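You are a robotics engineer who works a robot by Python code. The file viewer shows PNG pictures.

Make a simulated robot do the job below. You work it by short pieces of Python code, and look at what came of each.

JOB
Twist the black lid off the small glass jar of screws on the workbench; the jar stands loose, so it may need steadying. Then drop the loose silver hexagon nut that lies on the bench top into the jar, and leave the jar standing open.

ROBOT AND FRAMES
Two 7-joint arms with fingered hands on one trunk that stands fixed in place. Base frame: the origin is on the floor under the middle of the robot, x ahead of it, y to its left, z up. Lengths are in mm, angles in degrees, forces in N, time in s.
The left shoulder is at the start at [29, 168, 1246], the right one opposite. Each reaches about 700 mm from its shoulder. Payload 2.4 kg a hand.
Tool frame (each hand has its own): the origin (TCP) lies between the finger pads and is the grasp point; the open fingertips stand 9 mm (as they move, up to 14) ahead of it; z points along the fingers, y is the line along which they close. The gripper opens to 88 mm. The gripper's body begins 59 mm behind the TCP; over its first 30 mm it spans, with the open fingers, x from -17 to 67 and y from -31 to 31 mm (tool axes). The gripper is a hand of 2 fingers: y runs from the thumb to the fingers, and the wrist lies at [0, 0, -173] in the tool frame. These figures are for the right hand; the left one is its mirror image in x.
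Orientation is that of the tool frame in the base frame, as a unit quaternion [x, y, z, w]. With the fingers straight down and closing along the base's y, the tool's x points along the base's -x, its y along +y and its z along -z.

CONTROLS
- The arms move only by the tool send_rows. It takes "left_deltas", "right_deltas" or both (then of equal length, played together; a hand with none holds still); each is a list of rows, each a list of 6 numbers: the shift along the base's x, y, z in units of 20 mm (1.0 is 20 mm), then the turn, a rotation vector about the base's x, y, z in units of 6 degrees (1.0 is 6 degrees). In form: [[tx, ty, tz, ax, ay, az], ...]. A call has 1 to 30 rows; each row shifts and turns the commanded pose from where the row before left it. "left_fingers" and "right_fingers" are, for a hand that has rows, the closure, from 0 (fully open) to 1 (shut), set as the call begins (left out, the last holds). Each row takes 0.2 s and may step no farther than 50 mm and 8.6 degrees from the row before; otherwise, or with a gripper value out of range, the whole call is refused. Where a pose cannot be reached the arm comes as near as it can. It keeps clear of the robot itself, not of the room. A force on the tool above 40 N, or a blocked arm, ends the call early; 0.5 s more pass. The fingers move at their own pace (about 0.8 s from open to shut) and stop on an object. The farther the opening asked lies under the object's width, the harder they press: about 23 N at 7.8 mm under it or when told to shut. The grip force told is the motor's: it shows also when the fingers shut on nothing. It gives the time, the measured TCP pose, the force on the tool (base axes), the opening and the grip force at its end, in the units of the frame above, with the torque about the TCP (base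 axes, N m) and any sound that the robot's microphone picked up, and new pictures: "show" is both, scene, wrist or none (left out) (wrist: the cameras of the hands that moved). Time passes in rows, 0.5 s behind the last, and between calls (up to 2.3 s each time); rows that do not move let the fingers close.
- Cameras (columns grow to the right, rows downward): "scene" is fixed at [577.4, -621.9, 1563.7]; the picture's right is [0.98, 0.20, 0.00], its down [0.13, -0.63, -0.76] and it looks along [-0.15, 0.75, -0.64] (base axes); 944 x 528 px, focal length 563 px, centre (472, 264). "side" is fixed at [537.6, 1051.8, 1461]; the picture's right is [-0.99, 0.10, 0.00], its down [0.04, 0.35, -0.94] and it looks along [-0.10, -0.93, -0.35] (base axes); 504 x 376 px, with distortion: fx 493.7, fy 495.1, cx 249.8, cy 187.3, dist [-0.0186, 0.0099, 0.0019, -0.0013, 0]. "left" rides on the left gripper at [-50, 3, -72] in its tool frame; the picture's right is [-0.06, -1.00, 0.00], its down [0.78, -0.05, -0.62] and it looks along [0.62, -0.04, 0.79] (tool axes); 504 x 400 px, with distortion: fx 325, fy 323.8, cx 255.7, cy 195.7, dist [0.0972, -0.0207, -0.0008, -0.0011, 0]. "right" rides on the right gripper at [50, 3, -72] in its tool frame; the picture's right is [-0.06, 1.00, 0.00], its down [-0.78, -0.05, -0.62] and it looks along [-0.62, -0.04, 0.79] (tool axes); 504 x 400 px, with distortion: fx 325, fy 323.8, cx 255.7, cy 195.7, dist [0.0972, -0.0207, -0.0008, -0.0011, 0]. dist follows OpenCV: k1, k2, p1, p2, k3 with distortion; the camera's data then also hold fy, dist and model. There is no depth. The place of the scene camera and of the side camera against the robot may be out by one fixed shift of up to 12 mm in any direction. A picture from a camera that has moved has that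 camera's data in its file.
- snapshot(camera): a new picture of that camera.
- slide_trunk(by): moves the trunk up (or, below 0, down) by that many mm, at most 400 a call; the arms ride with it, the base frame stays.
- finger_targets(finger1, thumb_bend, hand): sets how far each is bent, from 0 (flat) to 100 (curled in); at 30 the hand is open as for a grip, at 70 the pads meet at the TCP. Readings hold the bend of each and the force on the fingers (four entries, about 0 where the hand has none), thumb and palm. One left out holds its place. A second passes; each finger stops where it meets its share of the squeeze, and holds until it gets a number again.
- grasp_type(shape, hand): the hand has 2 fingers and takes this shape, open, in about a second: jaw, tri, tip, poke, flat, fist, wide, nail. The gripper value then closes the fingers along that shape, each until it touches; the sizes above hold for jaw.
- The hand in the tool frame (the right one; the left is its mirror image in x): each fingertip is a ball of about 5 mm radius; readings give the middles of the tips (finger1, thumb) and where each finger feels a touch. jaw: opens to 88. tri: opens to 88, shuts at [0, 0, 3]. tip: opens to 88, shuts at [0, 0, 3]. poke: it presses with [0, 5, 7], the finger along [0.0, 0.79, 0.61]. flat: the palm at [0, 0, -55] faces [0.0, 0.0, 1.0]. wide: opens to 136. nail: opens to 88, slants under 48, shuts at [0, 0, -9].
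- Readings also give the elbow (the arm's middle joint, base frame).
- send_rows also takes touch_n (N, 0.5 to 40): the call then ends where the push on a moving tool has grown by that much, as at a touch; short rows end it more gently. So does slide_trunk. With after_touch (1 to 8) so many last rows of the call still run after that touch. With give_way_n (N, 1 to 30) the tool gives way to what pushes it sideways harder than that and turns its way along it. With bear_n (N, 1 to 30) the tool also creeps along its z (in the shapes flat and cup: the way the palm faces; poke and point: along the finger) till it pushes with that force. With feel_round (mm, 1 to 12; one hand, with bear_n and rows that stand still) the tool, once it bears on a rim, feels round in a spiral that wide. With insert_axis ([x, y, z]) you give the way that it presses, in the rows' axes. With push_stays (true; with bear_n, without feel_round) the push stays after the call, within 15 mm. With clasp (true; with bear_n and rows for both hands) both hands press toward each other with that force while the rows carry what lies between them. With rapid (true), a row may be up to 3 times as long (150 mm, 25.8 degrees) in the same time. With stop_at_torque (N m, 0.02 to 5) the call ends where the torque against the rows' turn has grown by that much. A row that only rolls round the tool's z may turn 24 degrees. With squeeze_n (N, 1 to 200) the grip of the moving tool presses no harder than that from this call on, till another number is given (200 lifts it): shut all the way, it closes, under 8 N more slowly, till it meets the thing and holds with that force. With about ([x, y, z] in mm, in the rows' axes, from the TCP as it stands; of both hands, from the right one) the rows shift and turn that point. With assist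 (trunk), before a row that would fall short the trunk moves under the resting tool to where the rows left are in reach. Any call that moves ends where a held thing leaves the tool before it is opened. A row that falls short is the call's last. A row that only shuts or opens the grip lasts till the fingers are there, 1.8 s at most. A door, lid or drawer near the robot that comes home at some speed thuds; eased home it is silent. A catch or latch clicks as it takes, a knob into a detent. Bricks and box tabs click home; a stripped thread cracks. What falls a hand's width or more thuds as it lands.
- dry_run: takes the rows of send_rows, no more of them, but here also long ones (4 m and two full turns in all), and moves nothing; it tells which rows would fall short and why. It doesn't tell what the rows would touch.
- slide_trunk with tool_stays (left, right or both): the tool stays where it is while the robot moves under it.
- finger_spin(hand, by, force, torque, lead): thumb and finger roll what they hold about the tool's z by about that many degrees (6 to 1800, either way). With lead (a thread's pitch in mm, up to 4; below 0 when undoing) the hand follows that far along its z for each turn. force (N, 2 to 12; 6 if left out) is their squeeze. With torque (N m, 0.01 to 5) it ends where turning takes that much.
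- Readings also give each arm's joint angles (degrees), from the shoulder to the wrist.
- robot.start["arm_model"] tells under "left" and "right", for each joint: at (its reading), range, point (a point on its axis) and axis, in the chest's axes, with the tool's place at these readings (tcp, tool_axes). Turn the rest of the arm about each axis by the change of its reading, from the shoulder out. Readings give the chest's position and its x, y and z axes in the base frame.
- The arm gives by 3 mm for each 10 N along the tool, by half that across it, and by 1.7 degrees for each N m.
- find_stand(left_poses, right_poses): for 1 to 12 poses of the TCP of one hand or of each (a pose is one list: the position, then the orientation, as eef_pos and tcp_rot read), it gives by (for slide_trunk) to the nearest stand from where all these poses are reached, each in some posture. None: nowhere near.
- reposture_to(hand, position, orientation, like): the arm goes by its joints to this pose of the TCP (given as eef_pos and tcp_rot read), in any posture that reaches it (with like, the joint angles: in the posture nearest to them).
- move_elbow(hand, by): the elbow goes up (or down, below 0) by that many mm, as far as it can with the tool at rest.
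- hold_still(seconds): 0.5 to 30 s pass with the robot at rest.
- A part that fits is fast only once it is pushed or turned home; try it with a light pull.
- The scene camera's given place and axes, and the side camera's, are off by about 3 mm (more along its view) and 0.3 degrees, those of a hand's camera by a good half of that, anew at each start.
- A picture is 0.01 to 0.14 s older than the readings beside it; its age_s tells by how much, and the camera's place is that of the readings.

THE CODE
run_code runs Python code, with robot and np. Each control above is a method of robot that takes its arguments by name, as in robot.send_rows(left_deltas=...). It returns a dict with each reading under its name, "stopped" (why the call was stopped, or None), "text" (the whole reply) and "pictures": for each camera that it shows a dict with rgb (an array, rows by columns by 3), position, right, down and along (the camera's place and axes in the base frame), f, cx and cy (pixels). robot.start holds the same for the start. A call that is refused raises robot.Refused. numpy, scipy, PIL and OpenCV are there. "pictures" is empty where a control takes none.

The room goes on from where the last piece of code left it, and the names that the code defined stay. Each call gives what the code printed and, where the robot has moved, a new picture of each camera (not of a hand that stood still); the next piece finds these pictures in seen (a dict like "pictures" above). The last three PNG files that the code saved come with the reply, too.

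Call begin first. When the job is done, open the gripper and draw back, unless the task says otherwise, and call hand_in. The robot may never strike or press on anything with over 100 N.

Request:
begin()

```text
The code runs in /workdir/runs/start0.
t: 0.0
left_eef_pos: [359.4, 205.1, 1183.5]
left_tcp_rot: [0.0, 1.0, 0.0, -0.001]
left_ft_force: [-0.2, 1.2, 0.1]
left_torque: [-0.02, -0.02, 0.02]
left_finger_gap: 87.7
left_gripper_force: 0.2
left_shape: jaw
left_bend: [30.0, 30.0]
left_finger forces: [0.0, 0.1, 0.0, 0.0, 0.0, 0.1]
left_fingertips: [[-0.1, 49.0, 2.4], [-0.7, -50.7, 3.0]]
left_joint angles: [88.8, 54.7, -61.1, 109.3, 97.1, -115.2, 145.7]
left_elbow: [209.0, 376.4, 1250.0]
right_eef_pos: [344.6, -94.6, 1172.5]
right_tcp_rot: [0.0, 1.0, -0.001, 0.0]
right_ft_force: [0.1, 0.5, 0.3]
right_torque: [0.02, 0.01, -0.01]
right_finger_gap: 88.1
right_gripper_force: 0.1
right_shape: jaw
right_bend: [30.0, 30.0]
right_finger forces: [0.1, 0.0, 0.0, 0.0, 0.0, 0.0]
right_fingertips: [[-0.2, 48.9, 3.7], [0.0, -48.6, 3.4]]
right_joint angles: [87.0, 35.9, -61.4, 112.4, 95.9, -115.2, -13.4]
right_elbow: [262.1, -310.1, 1237.9]
trunk travel left (down, up): [-475.0, 375.0]
chest position: [12.7, -0.2, 1246.7]
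chest axes: [[0.9992, -0.0002, -0.0401], [0.0002, 1.0, -0.0004], [0.0401, 0.0004, 0.9992]]
at 0 s; pictures: scene, right, left, side
```

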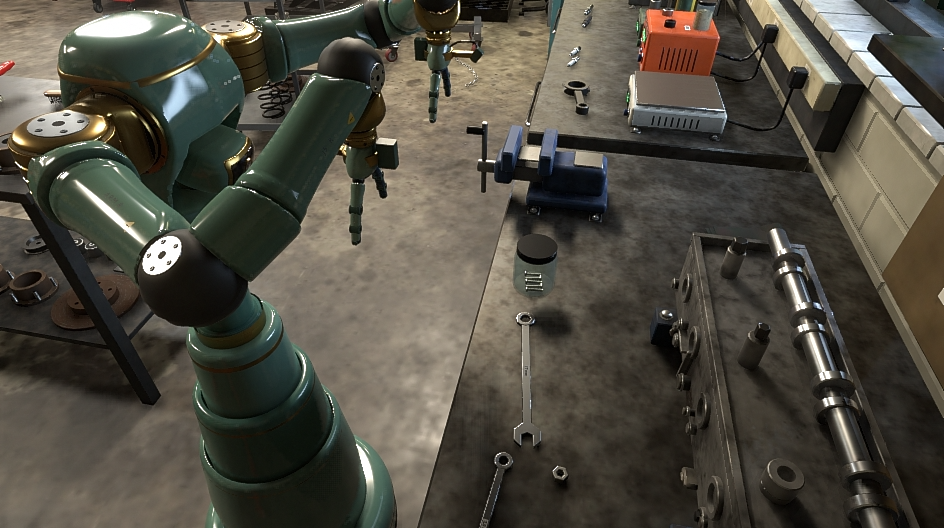

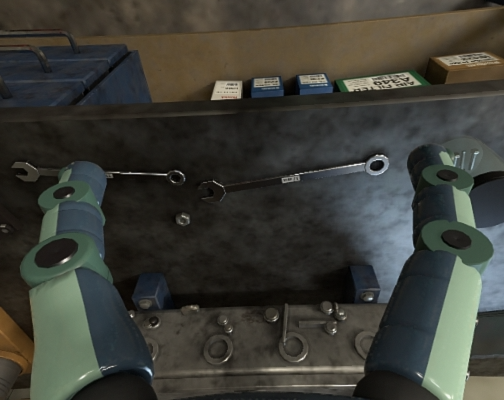

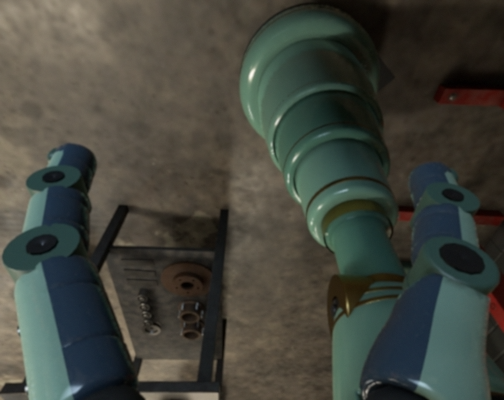

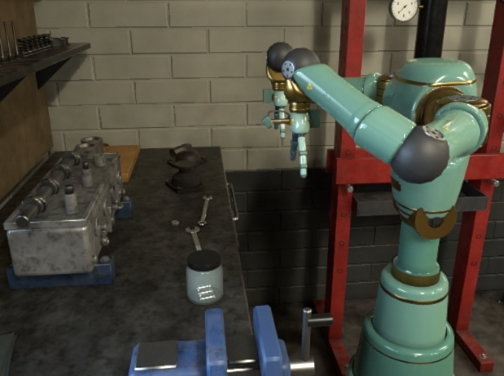

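```python
from PIL import Image
import cv2
S=robot.start
print(S.keys())
for k,p in S['pictures'].items():
    print(k,{a:(b if a!='rgb' else b.shape) for a,b in p.items()})
print(S['arm_model'])
def crop(p,x0,y0,x1,y1,s,name):
    im=Image.fromarray(p['rgb']).crop((x0,y0,x1,y1)).resize(((x1-x0)*s,(y1-y0)*s),Image.BICUBIC); im.save(name)
crop(S['pictures']['scene'],460,200,660,510,4,'a.png')
crop(S['pictures']['side'],140,130,280,330,5,'b.png')
crop(S['pictures']['right'],0,100,504,300,3,'c.png')
```

```text
dict_keys(['stopped', 'text', 't', 'left_eef_pos', 'left_tcp_rot', 'left_ft_force', 'left_torque', 'left_finger_gap', 'left_gripper_force', 'left_shape', 'left_bend', 'left_finger forces', 'left_fingertips', 'left_joint angles', 'left_elbow', 'right_eef_pos', 'right_tcp_rot', 'right_ft_force', 'right_torque', 'right_finger_gap', 'right_gripper_force', 'right_shape', 'right_bend', 'right_finger forces', 'right_fingertips', 'right_joint angles', 'right_elbow', 'trunk travel left (down, up)', 'chest position', 'chest axes', 'pictures', 'arm_model'])
scene {'position': array([ 577.4, -621.9, 1563.7]), 'right': array([0.9799, 0.1993, 0.    ]), 'down': array([ 0.1284, -0.6316, -0.7646]), 'along': array([-0.1524,  0.7492, -0.6446]), 'f': 562.6, 'cx': 472.0, 'cy': 264.0, 'age_s': 0.099, 'rgb': (528, 944, 3)}
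right {'position': array([ 296.1,  -91.1, 1243.8]), 'right': array([ 0.0613,  0.9981, -0.0016]), 'down': array([ 0.7839, -0.0472,  0.6191]), 'along': array([ 0.6178, -0.0392, -0.7853]), 'f': 325.0, 'cx': 255.7, 'cy': 195.7, 'fy': 323.8, 'dist': array([ 0.0972, -0.0207, -0.0008, -0.0011,  0.    ]), 'model': 'radial', 'age_s': 0.054, 'rgb': (400, 504, 3)}
left {'position': array([ 408.8,  207.8, 1256.1]), 'right': array([ 0.0636, -0.998 , -0.001 ]), 'down': array([-0.7825, -0.0504,  0.6207]), 'along': array([-0.6194, -0.0387, -0.7841]), 'f': 325.0, 'cx': 255.7, 'cy': 195.7, 'fy': 323.8, 'dist': array([ 0.0972, -0.0207, -0.0008, -0.0011,  0.    ]), 'model': 'radial', 'age_s': 0.053, 'rgb': (400, 504, 3)}
side {'position': array([ 537.6, 1051.8, 1461. ]), 'right': array([-0.9947,  0.1024,  0.    ]), 'down': array([ 0.0358,  0.3474, -0.937 ]), 'along': array([-0.0959, -0.9321, -0.3492]), 'f': 493.7, 'cx': 249.8, 'cy': 187.3, 'fy': 495.1, 'dist': array([-0.0186,  0.0099,  0.0019, -0.0013,  0.    ]), 'model': 'radial', 'age_s': 0.041, 'rgb': (376, 504, 3)}
{'left': {'at': [88.77, 54.67, -61.14, 109.34, 97.12, -115.19, 145.73], 'range': [[-66.0, 170.0], [-23.0, 147.0], [-147.0, 147.0], [2.0, 144.0], [-164.0, 164.0], [-115.0, 115.0], [-172.0, 172.0]], 'point': [[15.8, 103.2, 0.3], [15.8, 167.3, 0.3], [62.7, 233.5, -0.5], [192.0, 374.0, 10.5], [252.8, 330.8, 50.2], [336.1, 203.8, 125.9], [338.4, 203.9, 71.0]], 'axis': [[0.0, -1.0, -0.0004], [0.0181, -0.0004, 0.9998], [-0.5781, -0.8159, 0.0101], [0.3779, -0.2788, -0.8829], [-0.4909, 0.7482, -0.4464], [-0.8258, -0.5629, -0.0354], [-0.0424, -0.0006, 0.9991]], 'slides': [False, False, False, False, False, False, False], 'tcp': [343.4, 203.9, -47.0], 'tool_axes': [[-0.9991, 0.0001, -0.0424], [0.0001, 1.0, 0.0006], [0.0424, 0.0006, -0.9991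]]}, 'right': {'at': [86.97, 35.92, -61.41, 112.37, 95.93, -115.21, -13.36], 'range': [[-66.0, 170.0], [-23.0, 147.0], [-147.0, 147.0], [2.0, 144.0], [-164.0, 164.0], [-115.0, 115.0], [-172.0, 172.0]], 'point': [[15.8, -104.2, 0.2], [15.8, -168.3, 0.2], [81.4, -215.9, -3.1], [249.3, -307.4, 1.7], [290.6, -244.5, 40.1], [322.9, -95.1, 113.8], [325.2, -95.1, 58.8]], 'axis': [[0.0, -1.0, -0.0004], [-0.0496, 0.0004, -0.9988], [0.8089, -0.5866, -0.0404], [-0.2368, -0.3879, 0.8908], [0.1899, 0.8807, 0.434], [0.9722, -0.2304, 0.0422], [0.0432, -0.0006, -0.9991]], 'slides': [False, False, False, False, False, False, False], 'tcp': [330.3, -95.2, -59.2], 'tool_axes': [[-0.9991, -0.0007, -0.0432], [-0.0007, 1.0, -0.0006], [0.0432, -0.0006, -0.9991]]}}
at 0 s; pictures: a.png, b.png, c.png
```

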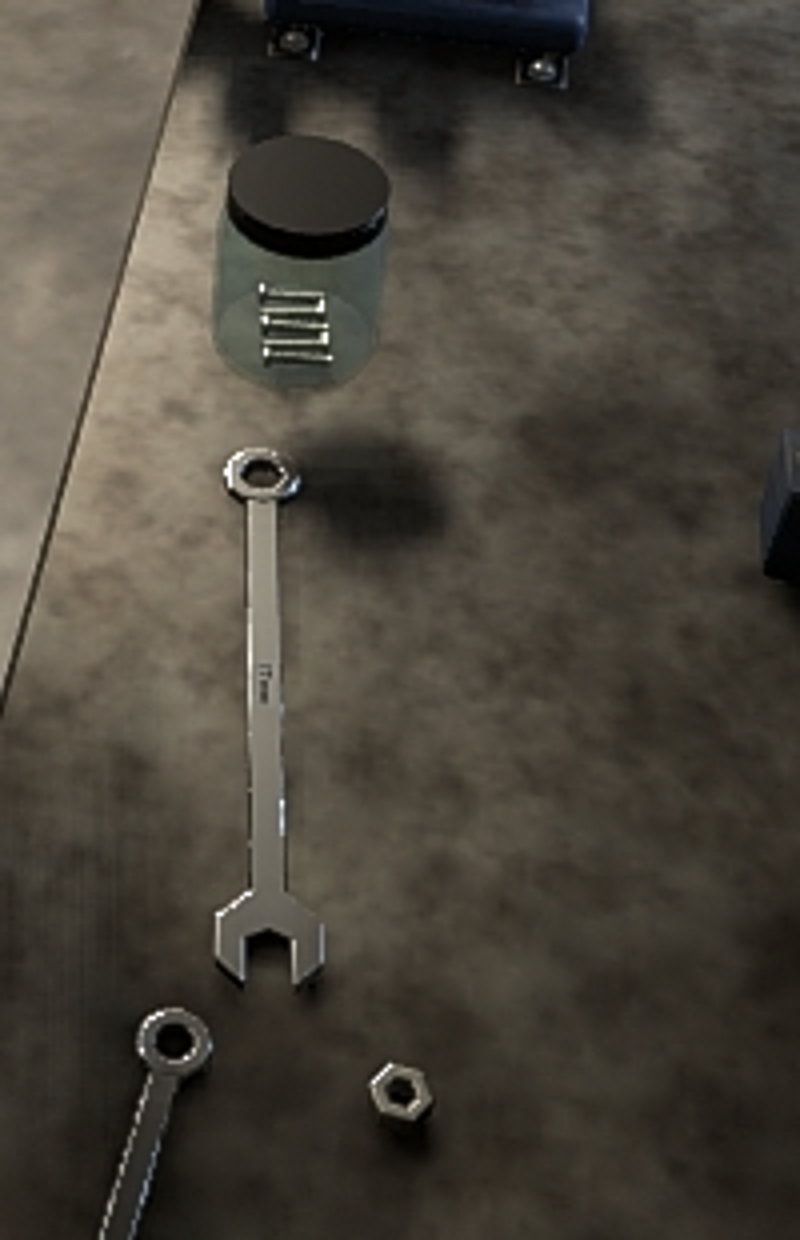

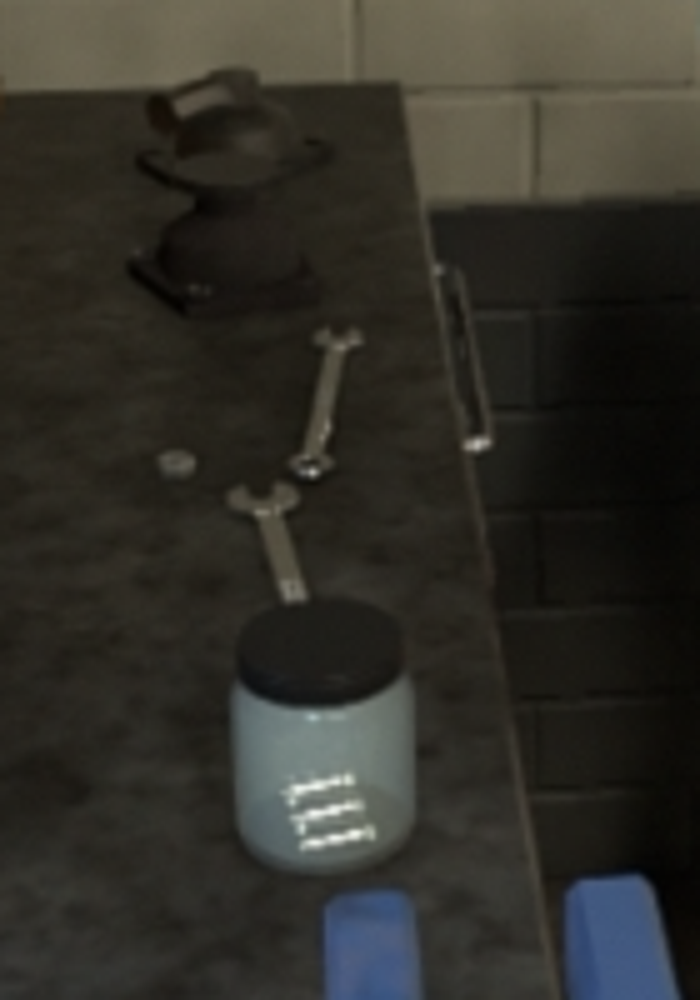

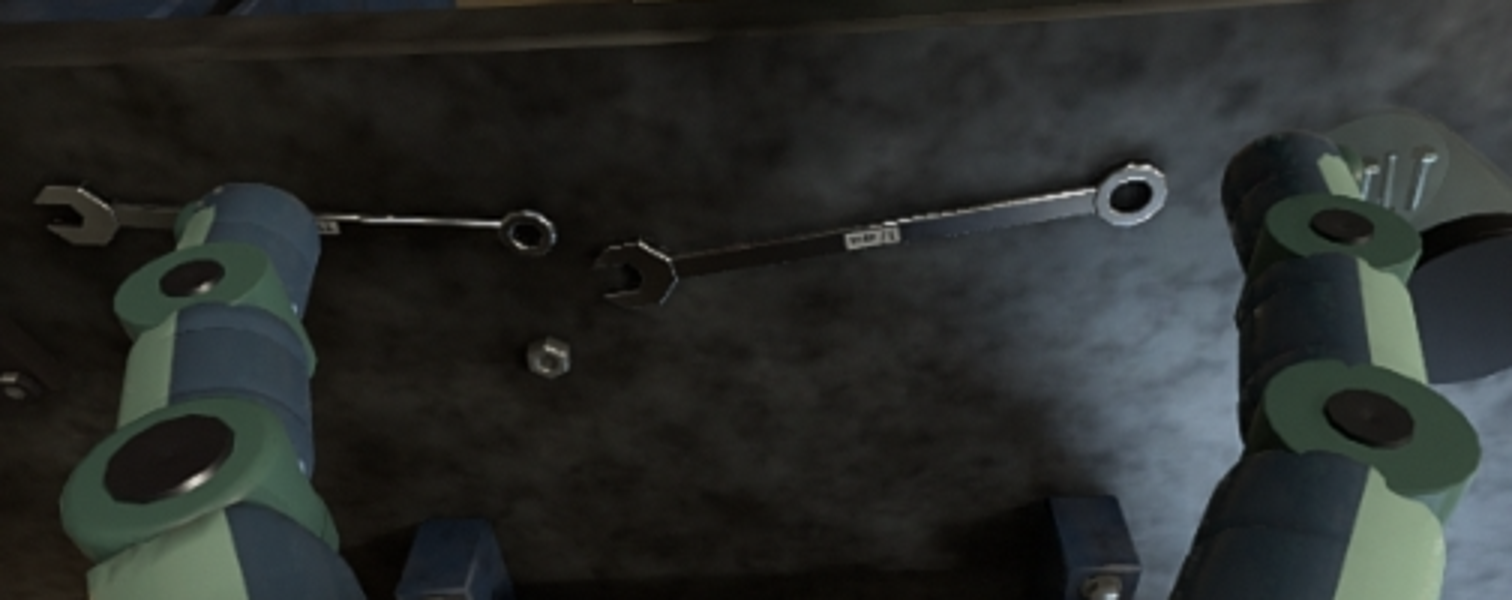

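```python
from scipy.spatial.transform import Rotation as R
def ray(p,u,v):
    fx=p['f']; fy=p.get('fy',fx)
    if 'dist' in p:
        K=np.array([[fx,0,p['cx']],[0,fy,p['cy']],[0,0,1]])
        x,y=cv2.undistortPoints(np.array([[[u,v]]],float),K,np.array(p['dist']))[0,0]
    else: x,y=(u-p['cx'])/fx,(v-p['cy'])/fy
    d=np.array(p['along'])+x*np.array(p['right'])+y*np.array(p['down'])
    return np.array(p['position'],float),d/np.linalg.norm(d)
def proj(p,X):
    X=np.atleast_2d(np.array(X,float))-p['position']
    c=np.stack([X@p['right'],X@p['down'],X@p['along']],1)
    fx=p['f']; fy=p.get('fy',fx)
    K=np.array([[fx,0,p['cx']],[0,fy,p['cy']],[0,0,1]])
    return cv2.projectPoints(c,np.zeros(3),np.zeros(3),K,np.array(p.get('dist',np.zeros(5))))[0][:,0]
def tri(*obs):
    A=np.zeros((3,3));b=np.zeros(3);rs=[]
    for p,u,v in obs:
        o,d=ray(p,u,v);M=np.eye(3)-np.outer(d,d);A+=M;b+=M@o;rs.append((o,M))
    X=np.linalg.solve(A,b)
    return X.round(1),[round(float(np.linalg.norm(M@(X-o))),1) for o,M in rs]
def onz(p,u,v,z):
    o,d=ray(p,u,v);return (o+d*(z-o[2])/d[2]).round(1)
P0=S['pictures'];sc,sd,rt=P0['scene'],P0['side'],P0['right']
print('nut',tri((sc,460+401/4,200+1092/4),(sd,140+177/5,130+461/5),(rt,550/3,100+357/3)))
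print('ring17',tri((sc,460+262/4,200+472/4),(rt,1132/3,100+194/3)))
print('ring13',tri((sc,460+174/4,200+1041/4),(sd,140+311/5,130+463/5),(rt,529/3,100+232/3)))
print('open17',tri((sc,460+269/4,200+932/4),(sd,140+264/5,130+499/5),(rt,641/3,100+272/3)))
print('lid',tri((sc,460+310/4,200+185/4),(sd,140+320/5,130+640/5)))
print('bottom',tri((sc,460+297/4,200+338/4),(sd,140+326/5,130+826/5)))
```

```text
nut (array([ 614.6, -221.1,  886.4]), [2.7, 2.0, 2.8])
ring17 (array([534.2,  48.6, 886. ]), [2.2, 2.2])
ring13 (array([ 540.1, -216.3,  884.2]), [3.3, 1.8, 3.1])
open17 (array([ 565.6, -169.5,  885.1]), [3.1, 2.2, 2.9])
lid (array([537.9, 139.7, 967.3]), [1.2, 1.2])
bottom (array([538.4, 140.4, 878.6]), [1.0, 1.0])
at 0 s; pictures: none, as the robot has not moved
```

```python
def Rm(z,y):
    z=np.array(z,float);z/=np.linalg.norm(z);y=np.array(y,float);y-=z*(y@z);y/=np.linalg.norm(y)
    return R.from_matrix(np.stack([np.cross(y,z),y,z],1))
def pose(p,r): return [float(a) for a in p]+[float(a) for a in r.as_quat()]
def down(a): return R.from_euler('z',a,degrees=True)*Rm([0,0,-1],[0,1,0])
def side(hand,a,pitch=0):
    # z toward azimuth a, camera up
    z=np.array([np.cos(np.radians(a))*np.cos(np.radians(pitch)),np.sin(np.radians(a))*np.cos(np.radians(pitch)),-np.sin(np.radians(pitch))])
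    x=np.array([0,0,1.]) if hand=='right' else np.array([0,0,-1.])
    return Rm(z,np.cross(z,x))
def fs(**k):
    try:
        r=robot.find_stand(**k);print(r['text'])
    except Exception as e: print('ERR',e)
fs(right_poses=[pose([615,-221,884],down(0))])
fs(right_poses=[pose([538,140,960],down(0))])
fs(left_poses=[pose([538,140,960],down(0))])
fs(left_poses=[pose([538,140,1020],down(0)),pose([538,140,960],down(0))],right_poses=[pose([538,140,915],side('right',40))])
fs(right_poses=[pose([538,140,1020],down(0)),pose([538,140,960],down(0))],left_poses=[pose([538,140,915],side('left',-20))])
for nm,(u,v) in dict(edge1=(510,195),edge2=(418,525),vise_f1=(533,210),vise_f2=(595,217),blk=(660,345)).items(): print(nm,onz(sc,u,v,880))
print('vise handle top',tri((sc,484,125),(sd,306,311)))
```

```text
by: None
by: None
by: -200.0
by: None
by: None
edge1 [450.8 420.9 880. ]
edge2 [ 449.5 -322.9  880. ]
vise_f1 [507.4 373.3 880. ]
vise_f2 [637.6 373.6 880. ]
blk [752.7  34.8 880. ]
vise handle top (array([ 388.6,  438.1, 1032.1]), [1.6, 1.6])
at 0 s; pictures: scene, side
```

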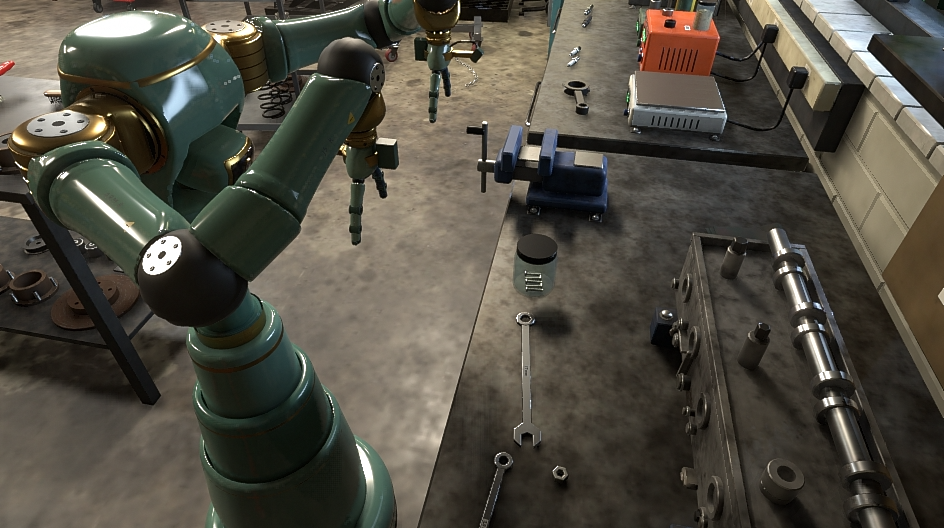

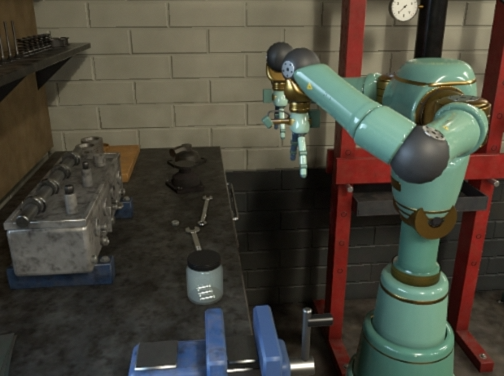

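```python
def fsb(**k):
    try: return robot.find_stand(**k)['by']
    except Exception as e: return 'ERR '+str(e)
def tilt(t,a=0,az=0):
    # fingers leaning forward (toward azimuth az) by t
    return R.from_euler('z',az,degrees=True)*R.from_euler('y',-t,degrees=True)*down(a)
for t in [10,15,20,25,30,35,40,50]:
    print('nut',t,fsb(right_poses=[pose([615,-221,884],tilt(t))]))
for z in [960,980,1000,1020]:
    print('lidL',z,[fsb(left_poses=[pose([538,140,z],down(a))]) for a in (0,90,180,270)])
for a in [0,20,40,60]:
    print('holdR',a,[fsb(right_poses=[pose([538,140,915],side('right',a,p))]) for p in (0,15,30)])
    print('both',a,[fsb(left_poses=[pose([538,140,960],down(0))],right_poses=[pose([538,140,915],side('right',a,p))]) for p in (0,15,30)])
```

```text
nut 10 None
nut 15 None
nut 20 None
nut 25 -300.0
nut 30 -300.0
nut 35 -300.0
nut 40 -300.0
nut 50 -300.0
lidL 960 [-200.0, -200.0, -200.0, -200.0]
lidL 980 [None, None, None, None]
lidL 1000 [None, None, None, None]
lidL 1020 [None, None, None, None]
holdR 0 [-400.0, -400.0, -400.0]
both 0 [None, None, None]
holdR 20 [-300.0, -200.0, -300.0]
both 20 [-200.0, -200.0, -200.0]
holdR 40 [-300.0, -200.0, -300.0]
both 40 [-200.0, -200.0, -200.0]
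holdR 60 [-300.0, -300.0, -300.0]
both 60 [-200.0, -200.0, -200.0]
at 0 s; pictures: scene, side
```

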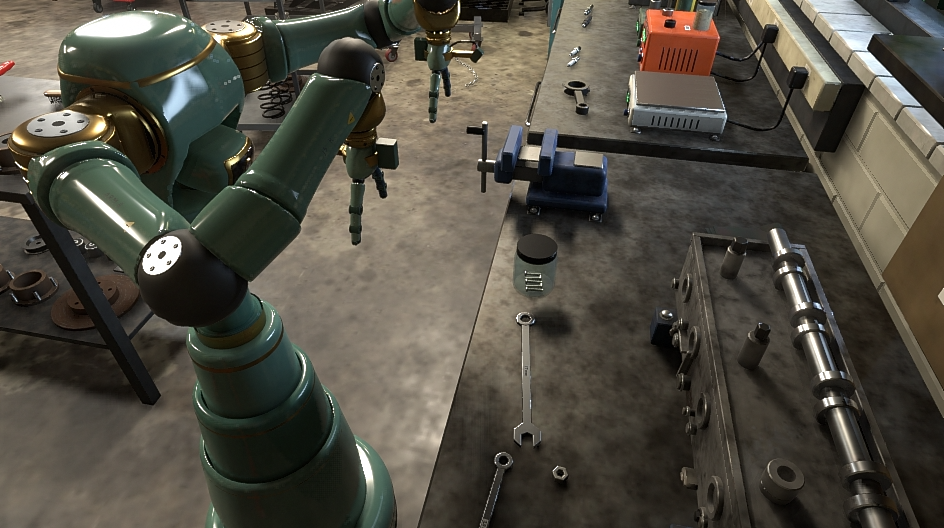

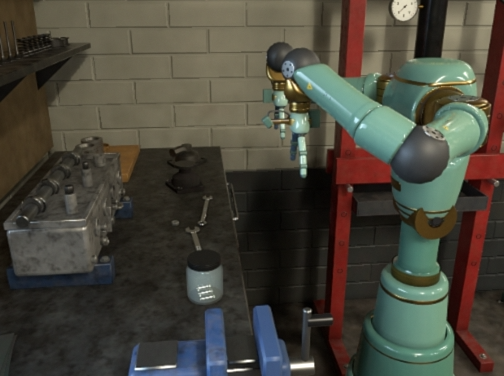

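```python
def brief(r,h=None):
    print('t',r['t'],'stopped',r['stopped'],'chest',r.get('chest position'),np.round(r['chest axes'][0],3) if 'chest axes' in r else '')
    for hh in ([h] if h else ['left','right']):
        if hh+'_eef_pos' not in r: continue
        M=R.from_quat(r[hh+'_tcp_rot']).as_matrix()
        print(' ',hh,r[hh+'_eef_pos'],'z',M[:,2].round(3),'y',M[:,1].round(3),'F',r[hh+'_ft_force'],'T',r[hh+'_torque'],'gap',r[hh+'_finger_gap'],'gf',r[hh+'_gripper_force'])
        print('     q',r[hh+'_joint angles'],'elb',r[hh+'_elbow'],'ff',r[hh+'_finger forces'])
last=robot.slide_trunk(by=-100);print(last['text'])
```

```text
t: 1.8
left_eef_pos: [358.0, 205.2, 1084.5]
left_tcp_rot: [0.0, 1.0, 0.0, -0.001]
left_ft_force: [0.4, -0.1, -0.2]
left_torque: [0.01, -0.01, 0.0]
left_finger_gap: 87.7
left_gripper_force: 0.0
left_shape: jaw
left_bend: [30.0, 30.0]
left_finger forces: [0.0, 0.1, 0.1, 0.1, 0.0, 0.0]
left_fingertips: [[-0.1, 49.0, 2.4], [-0.7, -50.7, 3.0]]
left_joint angles: [90.9, 56.0, -60.8, 111.9, 98.5, -115.1, 147.2]
left_elbow: [210.6, 378.5, 1150.5]
right_eef_pos: [344.2, -94.0, 1073.1]
right_tcp_rot: [-0.001, 1.0, -0.001, 0.0]
right_ft_force: [0.3, -0.8, 0.0]
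right_torque: [-0.03, 0.01, 0.02]
right_finger_gap: 88.1
right_gripper_force: 0.0
right_shape: jaw
right_bend: [30.0, 30.0]
right_finger forces: [0.1, 0.0, 0.0, 0.0, 0.1, 0.1]
right_fingertips: [[-0.2, 48.9, 3.7], [0.3, -50.0, 3.6]]
right_joint angles: [89.0, 36.5, -61.1, 114.8, 97.1, -115.2, -11.3]
right_elbow: [272.0, -308.5, 1138.6]
trunk travel left (down, up): [-375.0, 475.0]
chest position: [21.6, 0.2, 1146.1]
chest axes: [[0.997, 0.0, -0.0771], [0.0, 1.0, -0.0004], [0.0771, 0.0004, 0.997]]
at 2 s; pictures: scene, right, left, side
```

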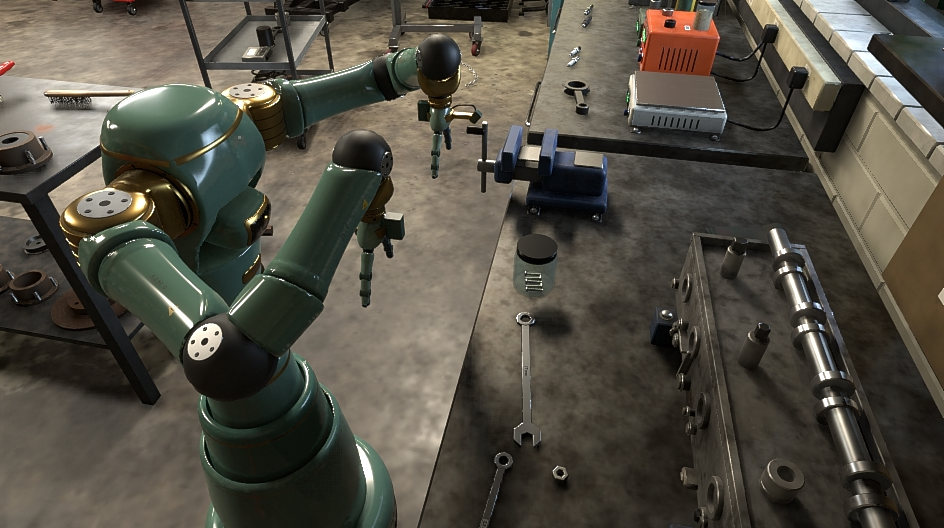

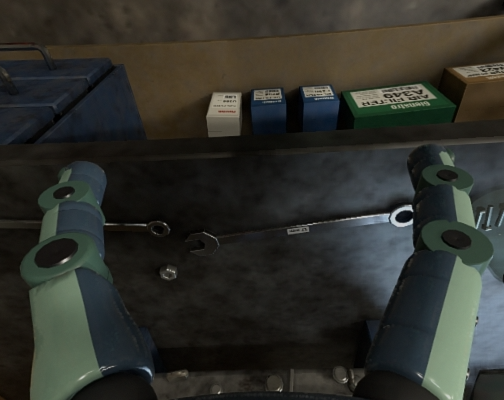

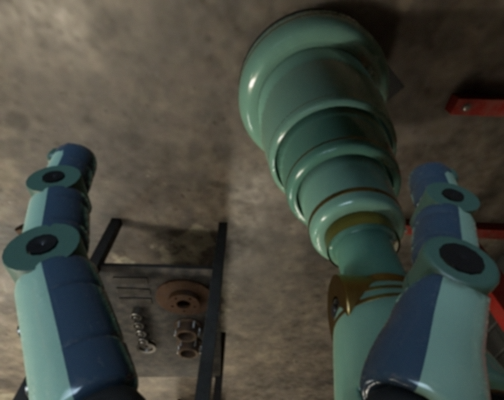

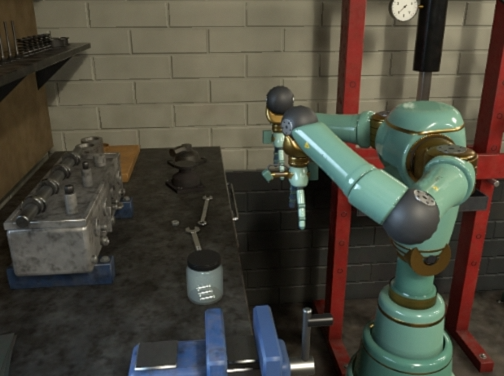

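```python
from scipy.optimize import least_squares
AM=S['arm_model']
def chest_of(r): return np.array(r['chest position']),np.array(r['chest axes']).T
def chest_s(s):
    a=0.0401+0.00037*(-s)
    return np.array([12.7-0.089*s,0,1246.7+s]),R.from_euler('y',a).as_matrix()
def fk(h,q,ch):
    m=AM[h];Rr=np.eye(3);t=np.zeros(3);pts=[]
    for i in range(7):
        p=np.array(m['point'][i]);a=np.array(m['axis'][i]);a=a/np.linalg.norm(a)
        pts.append(Rr@p+t)
        Ri=R.from_rotvec(a*np.radians(q[i]-m['at'][i])).as_matrix()
        t=Rr@(p-Ri@p)+t;Rr=Rr@Ri
    P=Rr@np.array(m['tcp'])+t;M=Rr@np.array(m['tool_axes']).T
    return ch[1]@P+ch[0],ch[1]@M,np.array(pts)@ch[1].T+ch[0]
for h in ['left','right']:
    P,M,pts=fk(h,last[h+'_joint angles'],chest_of(last));print(P.round(1),M.round(3).tolist(),pts.round(0).tolist())
def ik(h,p,r,ch,q0,w=0.02):
    rg=np.array(AM[h]['range']);q0=np.clip(q0,rg[:,0]+.1,rg[:,1]-.1);Mt=r.as_matrix()
    def f(q):
        P,M,_=fk(h,q,ch)
        return np.r_[P-p,R.from_matrix(M@Mt.T).as_rotvec()*200,w*(q-q0)]
    s=least_squares(f,q0,bounds=(rg[:,0],rg[:,1]),max_nfev=60)
    return s.x.round(1),round(float(np.linalg.norm(s.fun[:6])),1)
for s in [-100,-150,-200,-250]:
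    ch=chest_s(s)
    for x in [538,500]:
        for z in [960,1000]:
            q,e=ik('left',np.array([x,140,z]),down(0),ch,np.array(last['left_joint angles']))
            print(s,x,z,q,e)
```

```text
[ 353.1  204.3 1085.4] [[-1.0, 0.001, 0.002], [0.001, 1.0, 0.0], [-0.002, 0.0, -1.0]] [[37.0, 103.0, 1145.0], [37.0, 168.0, 1145.0], [83.0, 235.0, 1143.0], [209.0, 378.0, 1149.0], [270.0, 334.0, 1186.0], [353.0, 204.0, 1258.0], [353.0, 204.0, 1203.0]]
[ 339.9  -95.  1073.3] [[-1.0, -0.001, 0.003], [-0.001, 1.0, -0.002], [-0.003, -0.002, -1.0]] [[37.0, -104.0, 1145.0], [37.0, -168.0, 1145.0], [102.0, -216.0, 1139.0], [269.0, -310.0, 1137.0], [310.0, -245.0, 1174.0], [339.0, -95.0, 1246.0], [340.0, -95.0, 1191.0]]
-100 538 960 [ 88.1  18.  -77.2  45.   78.2 -93.5 116. ] 0.0
-100 538 1000 [ 92.4  17.7 -76.3  44.5  79.4 -97.9 115.9] 0.0
-100 500 960 [ 84.8  27.9 -75.1  67.2  78.2 -96.2 127.6] 0.0
-100 500 1000 [  89.1   27.6  -73.8   66.9   80.3 -100.8  127.7] 0.0
-150 538 960 [ 94.1  18.9 -75.6  47.4  79.6 -99.5 117.4] 0.0
-150 538 1000 [  98.9   17.3  -75.1   43.9   80.8 -103.5  115.9] 0.0
-150 500 960 [  90.8   28.3  -73.    68.7   80.8 -102.3  128.8] 0.0
-150 500 1000 [  95.5   27.1  -71.9   66.3   82.7 -106.6  128.2] 0.0
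-200 538 960 [ 100.7   18.2  -74.4   45.9   81.1 -105.   117.2] 0.0
-200 538 1000 [ 106.    14.9  -74.5   38.8   81.8 -108.5  113.8] 0.1
-200 500 960 [  97.3   27.5  -71.2   67.5   83.2 -108.1  129.1] 0.0
-200 500 1000 [ 102.4   25.4  -70.5   63.    84.7 -112.1  127.5] 0.0
-250 538 960 [ 108.    15.5  -74.    40.2   82.1 -109.9  114.7] 0.1
-250 538 1000 [ 114.5    8.7  -75.5   25.2   81.8 -112.5  107. ] 0.1
-250 500 960 [ 104.4   25.6  -69.8   63.7   85.3 -113.6  128.2] 0.0
-250 500 1000 [ 112.    23.   -74.5   56.5   90.  -115.   125.4] 0.0
at 2 s; pictures: none, as the robot has not moved
```

```python
rng=np.random.default_rng(0)
def iks(h,p,r,ch,n=8):
    rg=np.array(AM[h]['range']);out=[]
    for i in range(n):
        q0=np.array([rng.uniform(30,100),rng.uniform(0,60),rng.uniform(-80,20),rng.uniform(30,100),rng.uniform(-120,120),rng.uniform(-90,90),rng.uniform(-150,150)])
        q,e=ik(h,np.array(p,float),r,ch,q0)
        if e<1: out.append((q.tolist(),fk(h,q,ch)[2][3].round(0).tolist()))
    return out
for s in [-100,-150,-200]:
  for az,pt in [(35,0),(50,0),(50,15)]:
    print(s,az,pt)
    for o in iks('right',[538,140,915],side('right',az,pt),chest_s(s),4): print('   ',o)
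def rows_to(h,p,r,cur=None,step=25,rstep=6,n=None):
    cur=cur or last
    p0=np.array(cur[h+'_eef_pos']);r0=R.from_quat(cur[h+'_tcp_rot'])
    d=np.array(p,float)-p0;rv=np.degrees((r*r0.inv()).as_rotvec())
    n=n or int(max(1,np.ceil(np.linalg.norm(d)/step),np.ceil(np.linalg.norm(rv)/rstep)))
    return [list(d/n/20)+list(rv/n/6)]*n
print(robot.dry_run(left_deltas=rows_to('left',[538,140,1000],down(0)))['text'])
```

```text
-100 35 0
    ([60.0, 3.4, -87.4, 61.5, 121.4, 30.4, 31.3], [263.0, -157.0, 994.0])
    ([31.8, -15.7, -25.4, 61.6, -120.0, 6.2, -150.9], [178.0, -84.0, 929.0])
    ([30.8, -18.1, -21.3, 61.5, -114.4, 8.6, -161.0], [174.0, -75.0, 930.0])
    ([35.7, -9.6, -37.4, 61.5, -34.0, -3.2, 135.7], [194.0, -107.0, 932.0])
-100 50 0
    ([51.8, 2.9, -65.1, 55.8, -157.7, -9.1, -68.8], [245.0, -157.0, 971.0])
    ([59.1, 5.2, -80.6, 55.8, -114.8, -14.9, -97.5], [262.0, -166.0, 993.0])
    ([60.9, 5.4, -84.4, 55.8, -108.7, -16.7, -100.1], [266.0, -166.0, 999.0])
-100 50 15
    ([75.3, 7.4, -101.6, 63.7, -38.8, -11.3, -149.5], [293.0, -176.0, 1052.0])
    ([69.5, 8.0, -91.0, 63.8, 164.0, 8.3, -2.3], [284.0, -179.0, 1032.0])
    ([46.0, -1.6, -44.9, 63.8, 51.3, -23.1, 65.2], [232.0, -141.0, 957.0])
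    ([59.3, 6.6, -72.4, 63.7, 36.2, -10.7, 107.9], [265.0, -173.0, 997.0])
-150 35 0
    ([44.1, -1.1, -51.1, 73.7, -28.1, -17.7, 145.9], [224.0, -142.0, 896.0])
    ([33.3, -14.1, -28.4, 73.7, 14.0, -15.0, 78.4], [185.0, -90.0, 878.0])
    ([69.8, 7.5, -92.2, 73.7, -40.2, -35.9, -159.3], [287.0, -176.0, 978.0])
    ([61.3, 6.9, -79.2, 73.7, -41.0, -30.0, -172.0], [270.0, -174.0, 948.0])
-150 50 0
    ([42.4, -3.4, -37.7, 68.9, 70.9, -16.8, 40.0], [221.0, -135.0, 894.0])
    ([68.1, 10.5, -86.5, 68.9, -71.5, -14.7, -132.2], [284.0, -191.0, 973.0])
    ([53.6, 6.3, -61.0, 68.9, 29.7, -2.4, 103.8], [253.0, -174.0, 925.0])
    ([59.1, 8.7, -70.9, 68.9, 115.7, 5.5, 26.7], [266.0, -183.0, 942.0])
-150 50 15
    ([42.4, -9.3, -28.2, 73.6, -141.0, 39.6, -117.5], [221.0, -112.0, 899.0])
    ([37.6, -23.0, -8.9, 73.6, 32.2, -48.7, 44.3], [197.0, -59.0, 901.0])
    ([37.6, -23.0, -8.9, 73.6, 32.2, -48.7, 44.2], [197.0, -59.0, 901.0])
    ([44.3, -6.1, -33.3, 73.6, 40.1, -37.0, 67.5], [228.0, -125.0, 902.0])
-200 35 0
    ([52.1, 2.8, -56.2, 82.3, -17.5, -27.7, 143.9], [251.0, -159.0, 867.0])
    ([32.4, -23.0, -18.6, 82.3, -163.2, 27.5, -116.2], [177.0, -55.0, 836.0])
    ([33.0, -21.5, -20.3, 82.3, 15.3, -26.9, 67.4], [181.0, -60.0, 835.0])
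    ([32.8, -22.1, -19.6, 82.3, -164.0, 27.2, -114.1], [179.0, -58.0, 835.0])
-200 50 0
    ([37.6, -19.1, -14.2, 78.0, 48.3, -38.2, 39.2], [200.0, -73.0, 842.0])
    ([62.2, 10.6, -66.6, 78.0, 2.2, -10.5, 141.1], [276.0, -193.0, 902.0])
    ([66.8, 12.2, -73.8, 78.0, -18.5, -11.2, 168.2], [285.0, -200.0, 919.0])
    ([47.9, 0.3, -41.8, 78.0, -132.7, 20.1, -108.1], [241.0, -151.0, 856.0])
-200 50 15
    ([55.2, 2.0, -45.5, 80.4, 38.0, -38.2, 89.0], [263.0, -158.0, 881.0])
    ([49.9, -4.3, -35.2, 80.4, 36.3, -43.6, 78.2], [247.0, -132.0, 866.0])
    ([65.8, 9.5, -63.0, 80.4, 37.1, -29.6, 108.8], [286.0, -189.0, 918.0])
    ([41.7, -23.0, -11.1, 80.3, 27.6, -55.4, 53.8], [211.0, -58.0, 859.0])
every row is in reach
left fingertips at the last pose, as now bent (base frame): [[537.0, 189.0, 997.0], [537.0, 90.0, 997.0]]
at 2 s; pictures: scene, side
```

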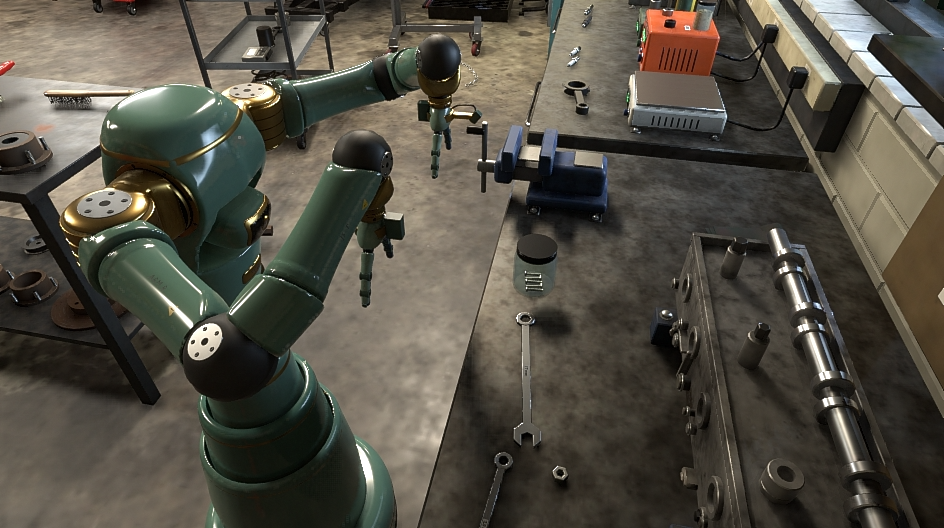

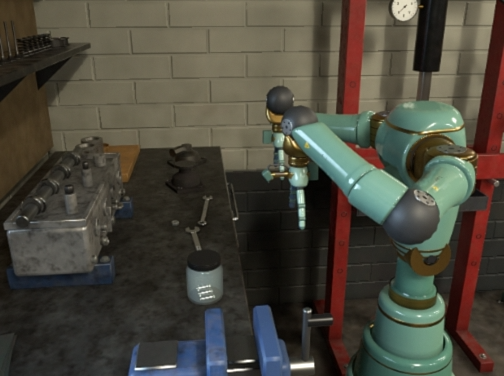

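```python
crop(seen['scene'],330,120,430,320,6,'a.png')
crop(seen['side'],245,75,345,240,7,'b.png')
crop(seen['scene'],400,25,500,190,7,'c.png')
for h in ['right','left']:
    p=np.array(last[h+'_eef_pos']);M=R.from_quat(last[h+'_tcp_rot']).as_matrix()
    for v in [[0,0,0],[0,0,-59],[0,0,-91],[0,0,-173],[50,0,-72],[-50,0,-72]]:
        X=p+M@v
        print(h,v,proj(seen['scene'],X).round(0),proj(seen['side'],X).round(0))
```

```text
right [0, 0, 0] [[379. 273.]] [[280. 170.]]
right [0, 0, -59] [[374. 237.]] [[281. 147.]]
right [0, 0, -91] [[371. 217.]] [[281. 135.]]
right [0, 0, -173] [[363. 157.]] [[282. 101.]]
right [50, 0, -72] [[335. 224.]] [[301. 142.]]
right [-50, 0, -72] [[412. 234.]] [[260. 143.]]
left [0, 0, 0] [[443. 156.]] [[298. 215.]]
left [0, 0, -59] [[442. 124.]] [[299. 186.]]
left [0, 0, -91] [[441. 106.]] [[300. 169.]]
left [0, 0, -173] [[439.  55.]] [[301. 125.]]
left [50, 0, -72] [[412. 114.]] [[326. 178.]]
left [-50, 0, -72] [[471. 120.]] [[273. 180.]]
at 2 s; pictures: a.png, b.png, c.png
```

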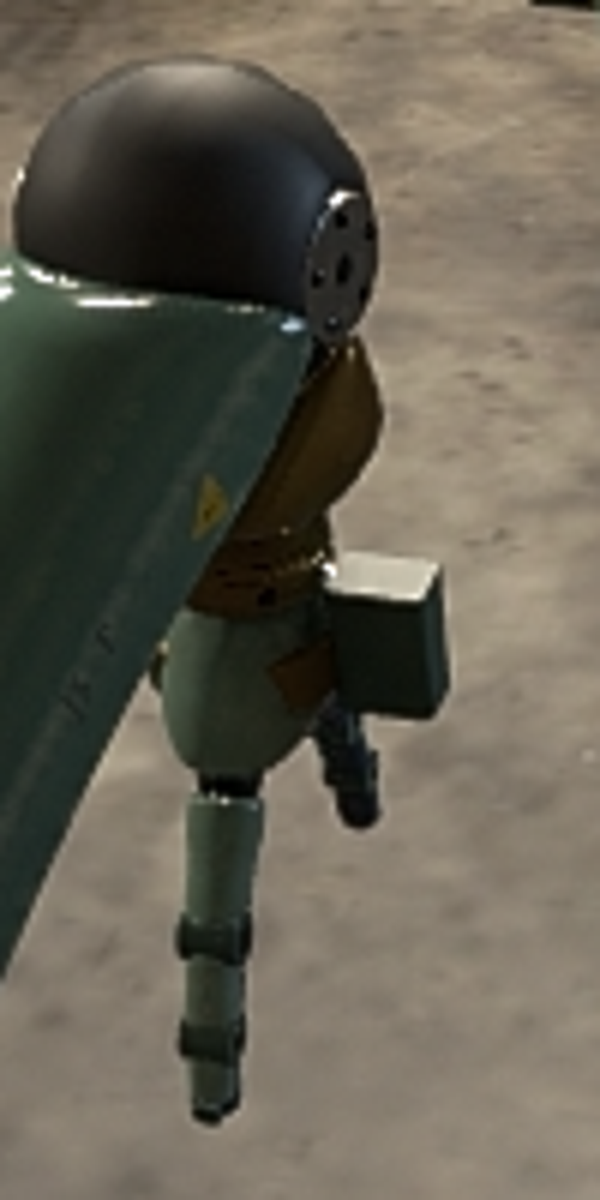

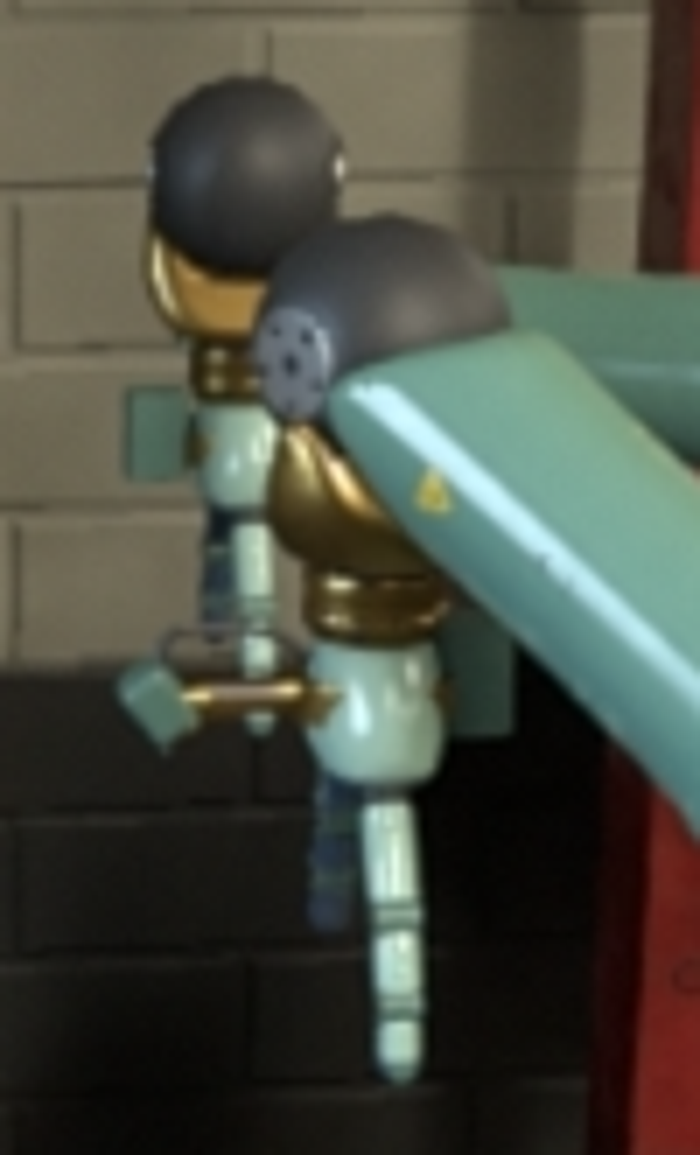

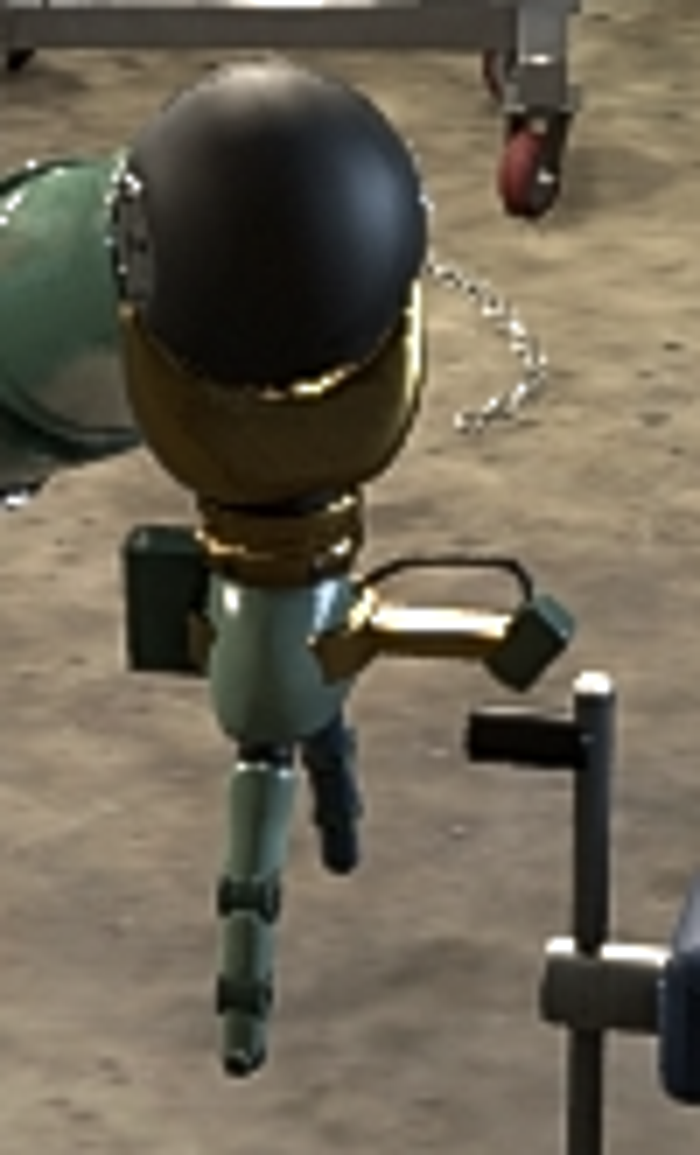

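```python
def send(h,rows,show='none',**k):
    global last
    for i in range(0,len(rows),30):
        last=robot.send_rows(**{h+'_deltas':[[float(a) for a in r] for r in rows[i:i+30]]},show=show,**k)
        if last['stopped']: print('STOP',last['stopped']);break
    return last
def go(h,p,r,step=25,rstep=6,n=None,**k):
    return send(h,rows_to(h,p,r,step=step,rstep=rstep,n=n),**k)
def snap(c):
    r=robot.snapshot(camera=c);return r['pictures'][c]
rows=rows_to('left',[525,140,1045],down(0))
print(robot.dry_run(left_deltas=rows)['text'])
go('left',[525,140,1045],down(0),step=20);brief(last)
LV=[snap('left')]
```

```text
every row is in reach
left fingertips at the last pose, as now bent (base frame): [[524.0, 189.0, 1042.0], [524.0, 90.0, 1042.0]]
t 4.7 stopped None chest [23.1, 1.2, 1150.4] [ 0.997  0.    -0.077]
  left [525.1, 139.3, 1042.7] z [-0.002  0.    -1.   ] y [ 0.002  1.    -0.   ] F [0.0, 0.3, -0.5] T [0.0, -0.02, -0.03] gap 87.7 gf 0.0
     q [99.1, 22.0, -81.8, 53.6, 87.6, -100.7, 121.6] elb [297.7, 243.7, 1173.3] ff [0.0, 0.0, 0.0, 0.1, 0.1, 0.0]
  right [345.6, -94.0, 1072.3] z [ 0.    -0.002 -1.   ] y [ 0.     1.    -0.002] F [0.3, -0.1, -0.7] T [-0.02, -0.02, 0.01] gap 88.1 gf 0.0
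     q [88.4, 36.5, -60.7, 115.0, 96.7, -115.4, -11.3] elb [268.6, -306.0, 1136.2] ff [0.0, 0.1, 0.0, 0.1, 0.0, 0.0]
at 5 s; pictures: scene, left, side
```

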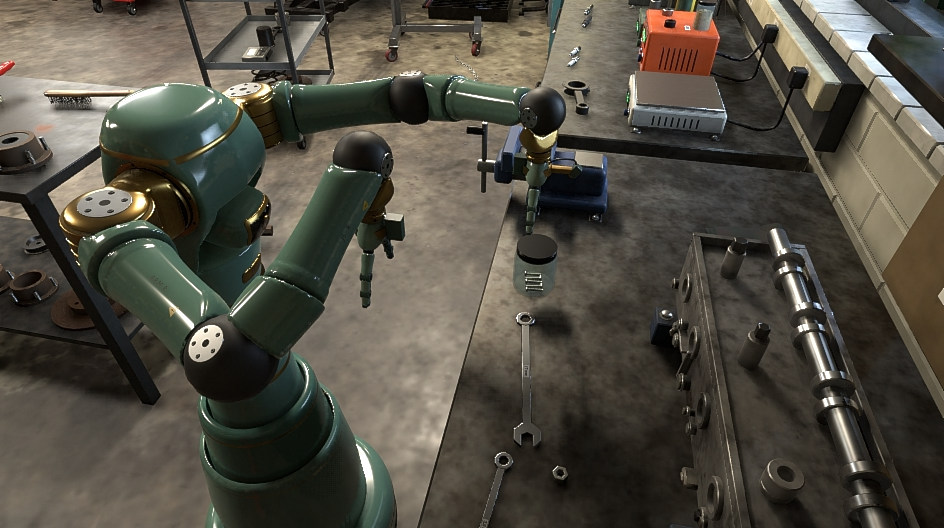

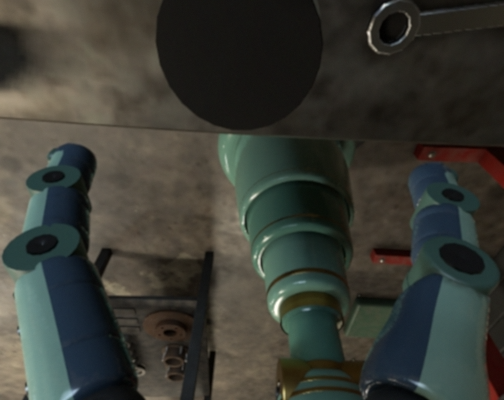

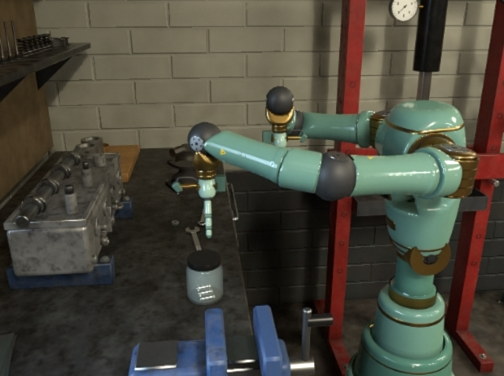

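```python
go('left',[530,140,1015],down(-90),rstep=8);brief(last,'left');LV.append(snap('left'))
go('left',[525,140,1015],down(-180),rstep=8);brief(last,'left');LV.append(snap('left'))
go('left',[530,140,1015],down(-255),rstep=8);brief(last,'left');LV.append(snap('left'))
Image.fromarray(np.vstack([np.hstack([LV[0]['rgb'],LV[1]['rgb']]),np.hstack([LV[2]['rgb'],LV[3]['rgb']])])).save('a.png')
```

```text
t 7.6 stopped None chest [22.6, 0.6, 1154.4] [ 0.997  0.    -0.075]
  left [530.0, 141.7, 1015.4] z [ 0.003 -0.003 -1.   ] y [1.    0.    0.003] F [0.3, -0.6, -0.4] T [0.01, -0.01, -0.03] gap 87.7 gf 0.0
     q [94.5, 22.3, -80.7, 53.6, 84.7, -97.6, 31.0] elb [298.0, 245.3, 1161.2] ff [0.0, 0.1, 0.0, 0.0, 0.1, 0.0]
t 10.5 stopped None chest [23.3, -0.0, 1155.0] [ 0.997  0.    -0.074]
  left [524.1, 139.8, 1017.9] z [-0.002  0.002 -1.   ] y [-0.    -1.    -0.002] F [0.2, 0.3, -0.8] T [0.02, -0.02, 0.0] gap 87.7 gf 0.1
     q [94.3, 23.2, -80.5, 56.3, 84.7, -98.1, -57.4] elb [295.4, 249.6, 1160.8] ff [0.0, 0.1, 0.0, 0.1, 0.1, 0.0]
t 12.8 stopped None chest [22.2, -0.1, 1153.6] [ 0.997  0.    -0.075]
  left [530.3, 138.4, 1014.3] z [-0.005 -0.004 -1.   ] y [-0.966 -0.258  0.006] F [0.0, 0.0, -0.3] T [0.01, 0.05, -0.02] gap 87.7 gf 0.0
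     q [95.2, 21.5, -82.4, 52.2, 86.0, -97.0, -134.4] elb [299.9, 239.7, 1160.6] ff [0.1, 0.0, 0.0, 0.0, 0.0, 0.1]
at 13 s; pictures: scene, left, side, a.png
```

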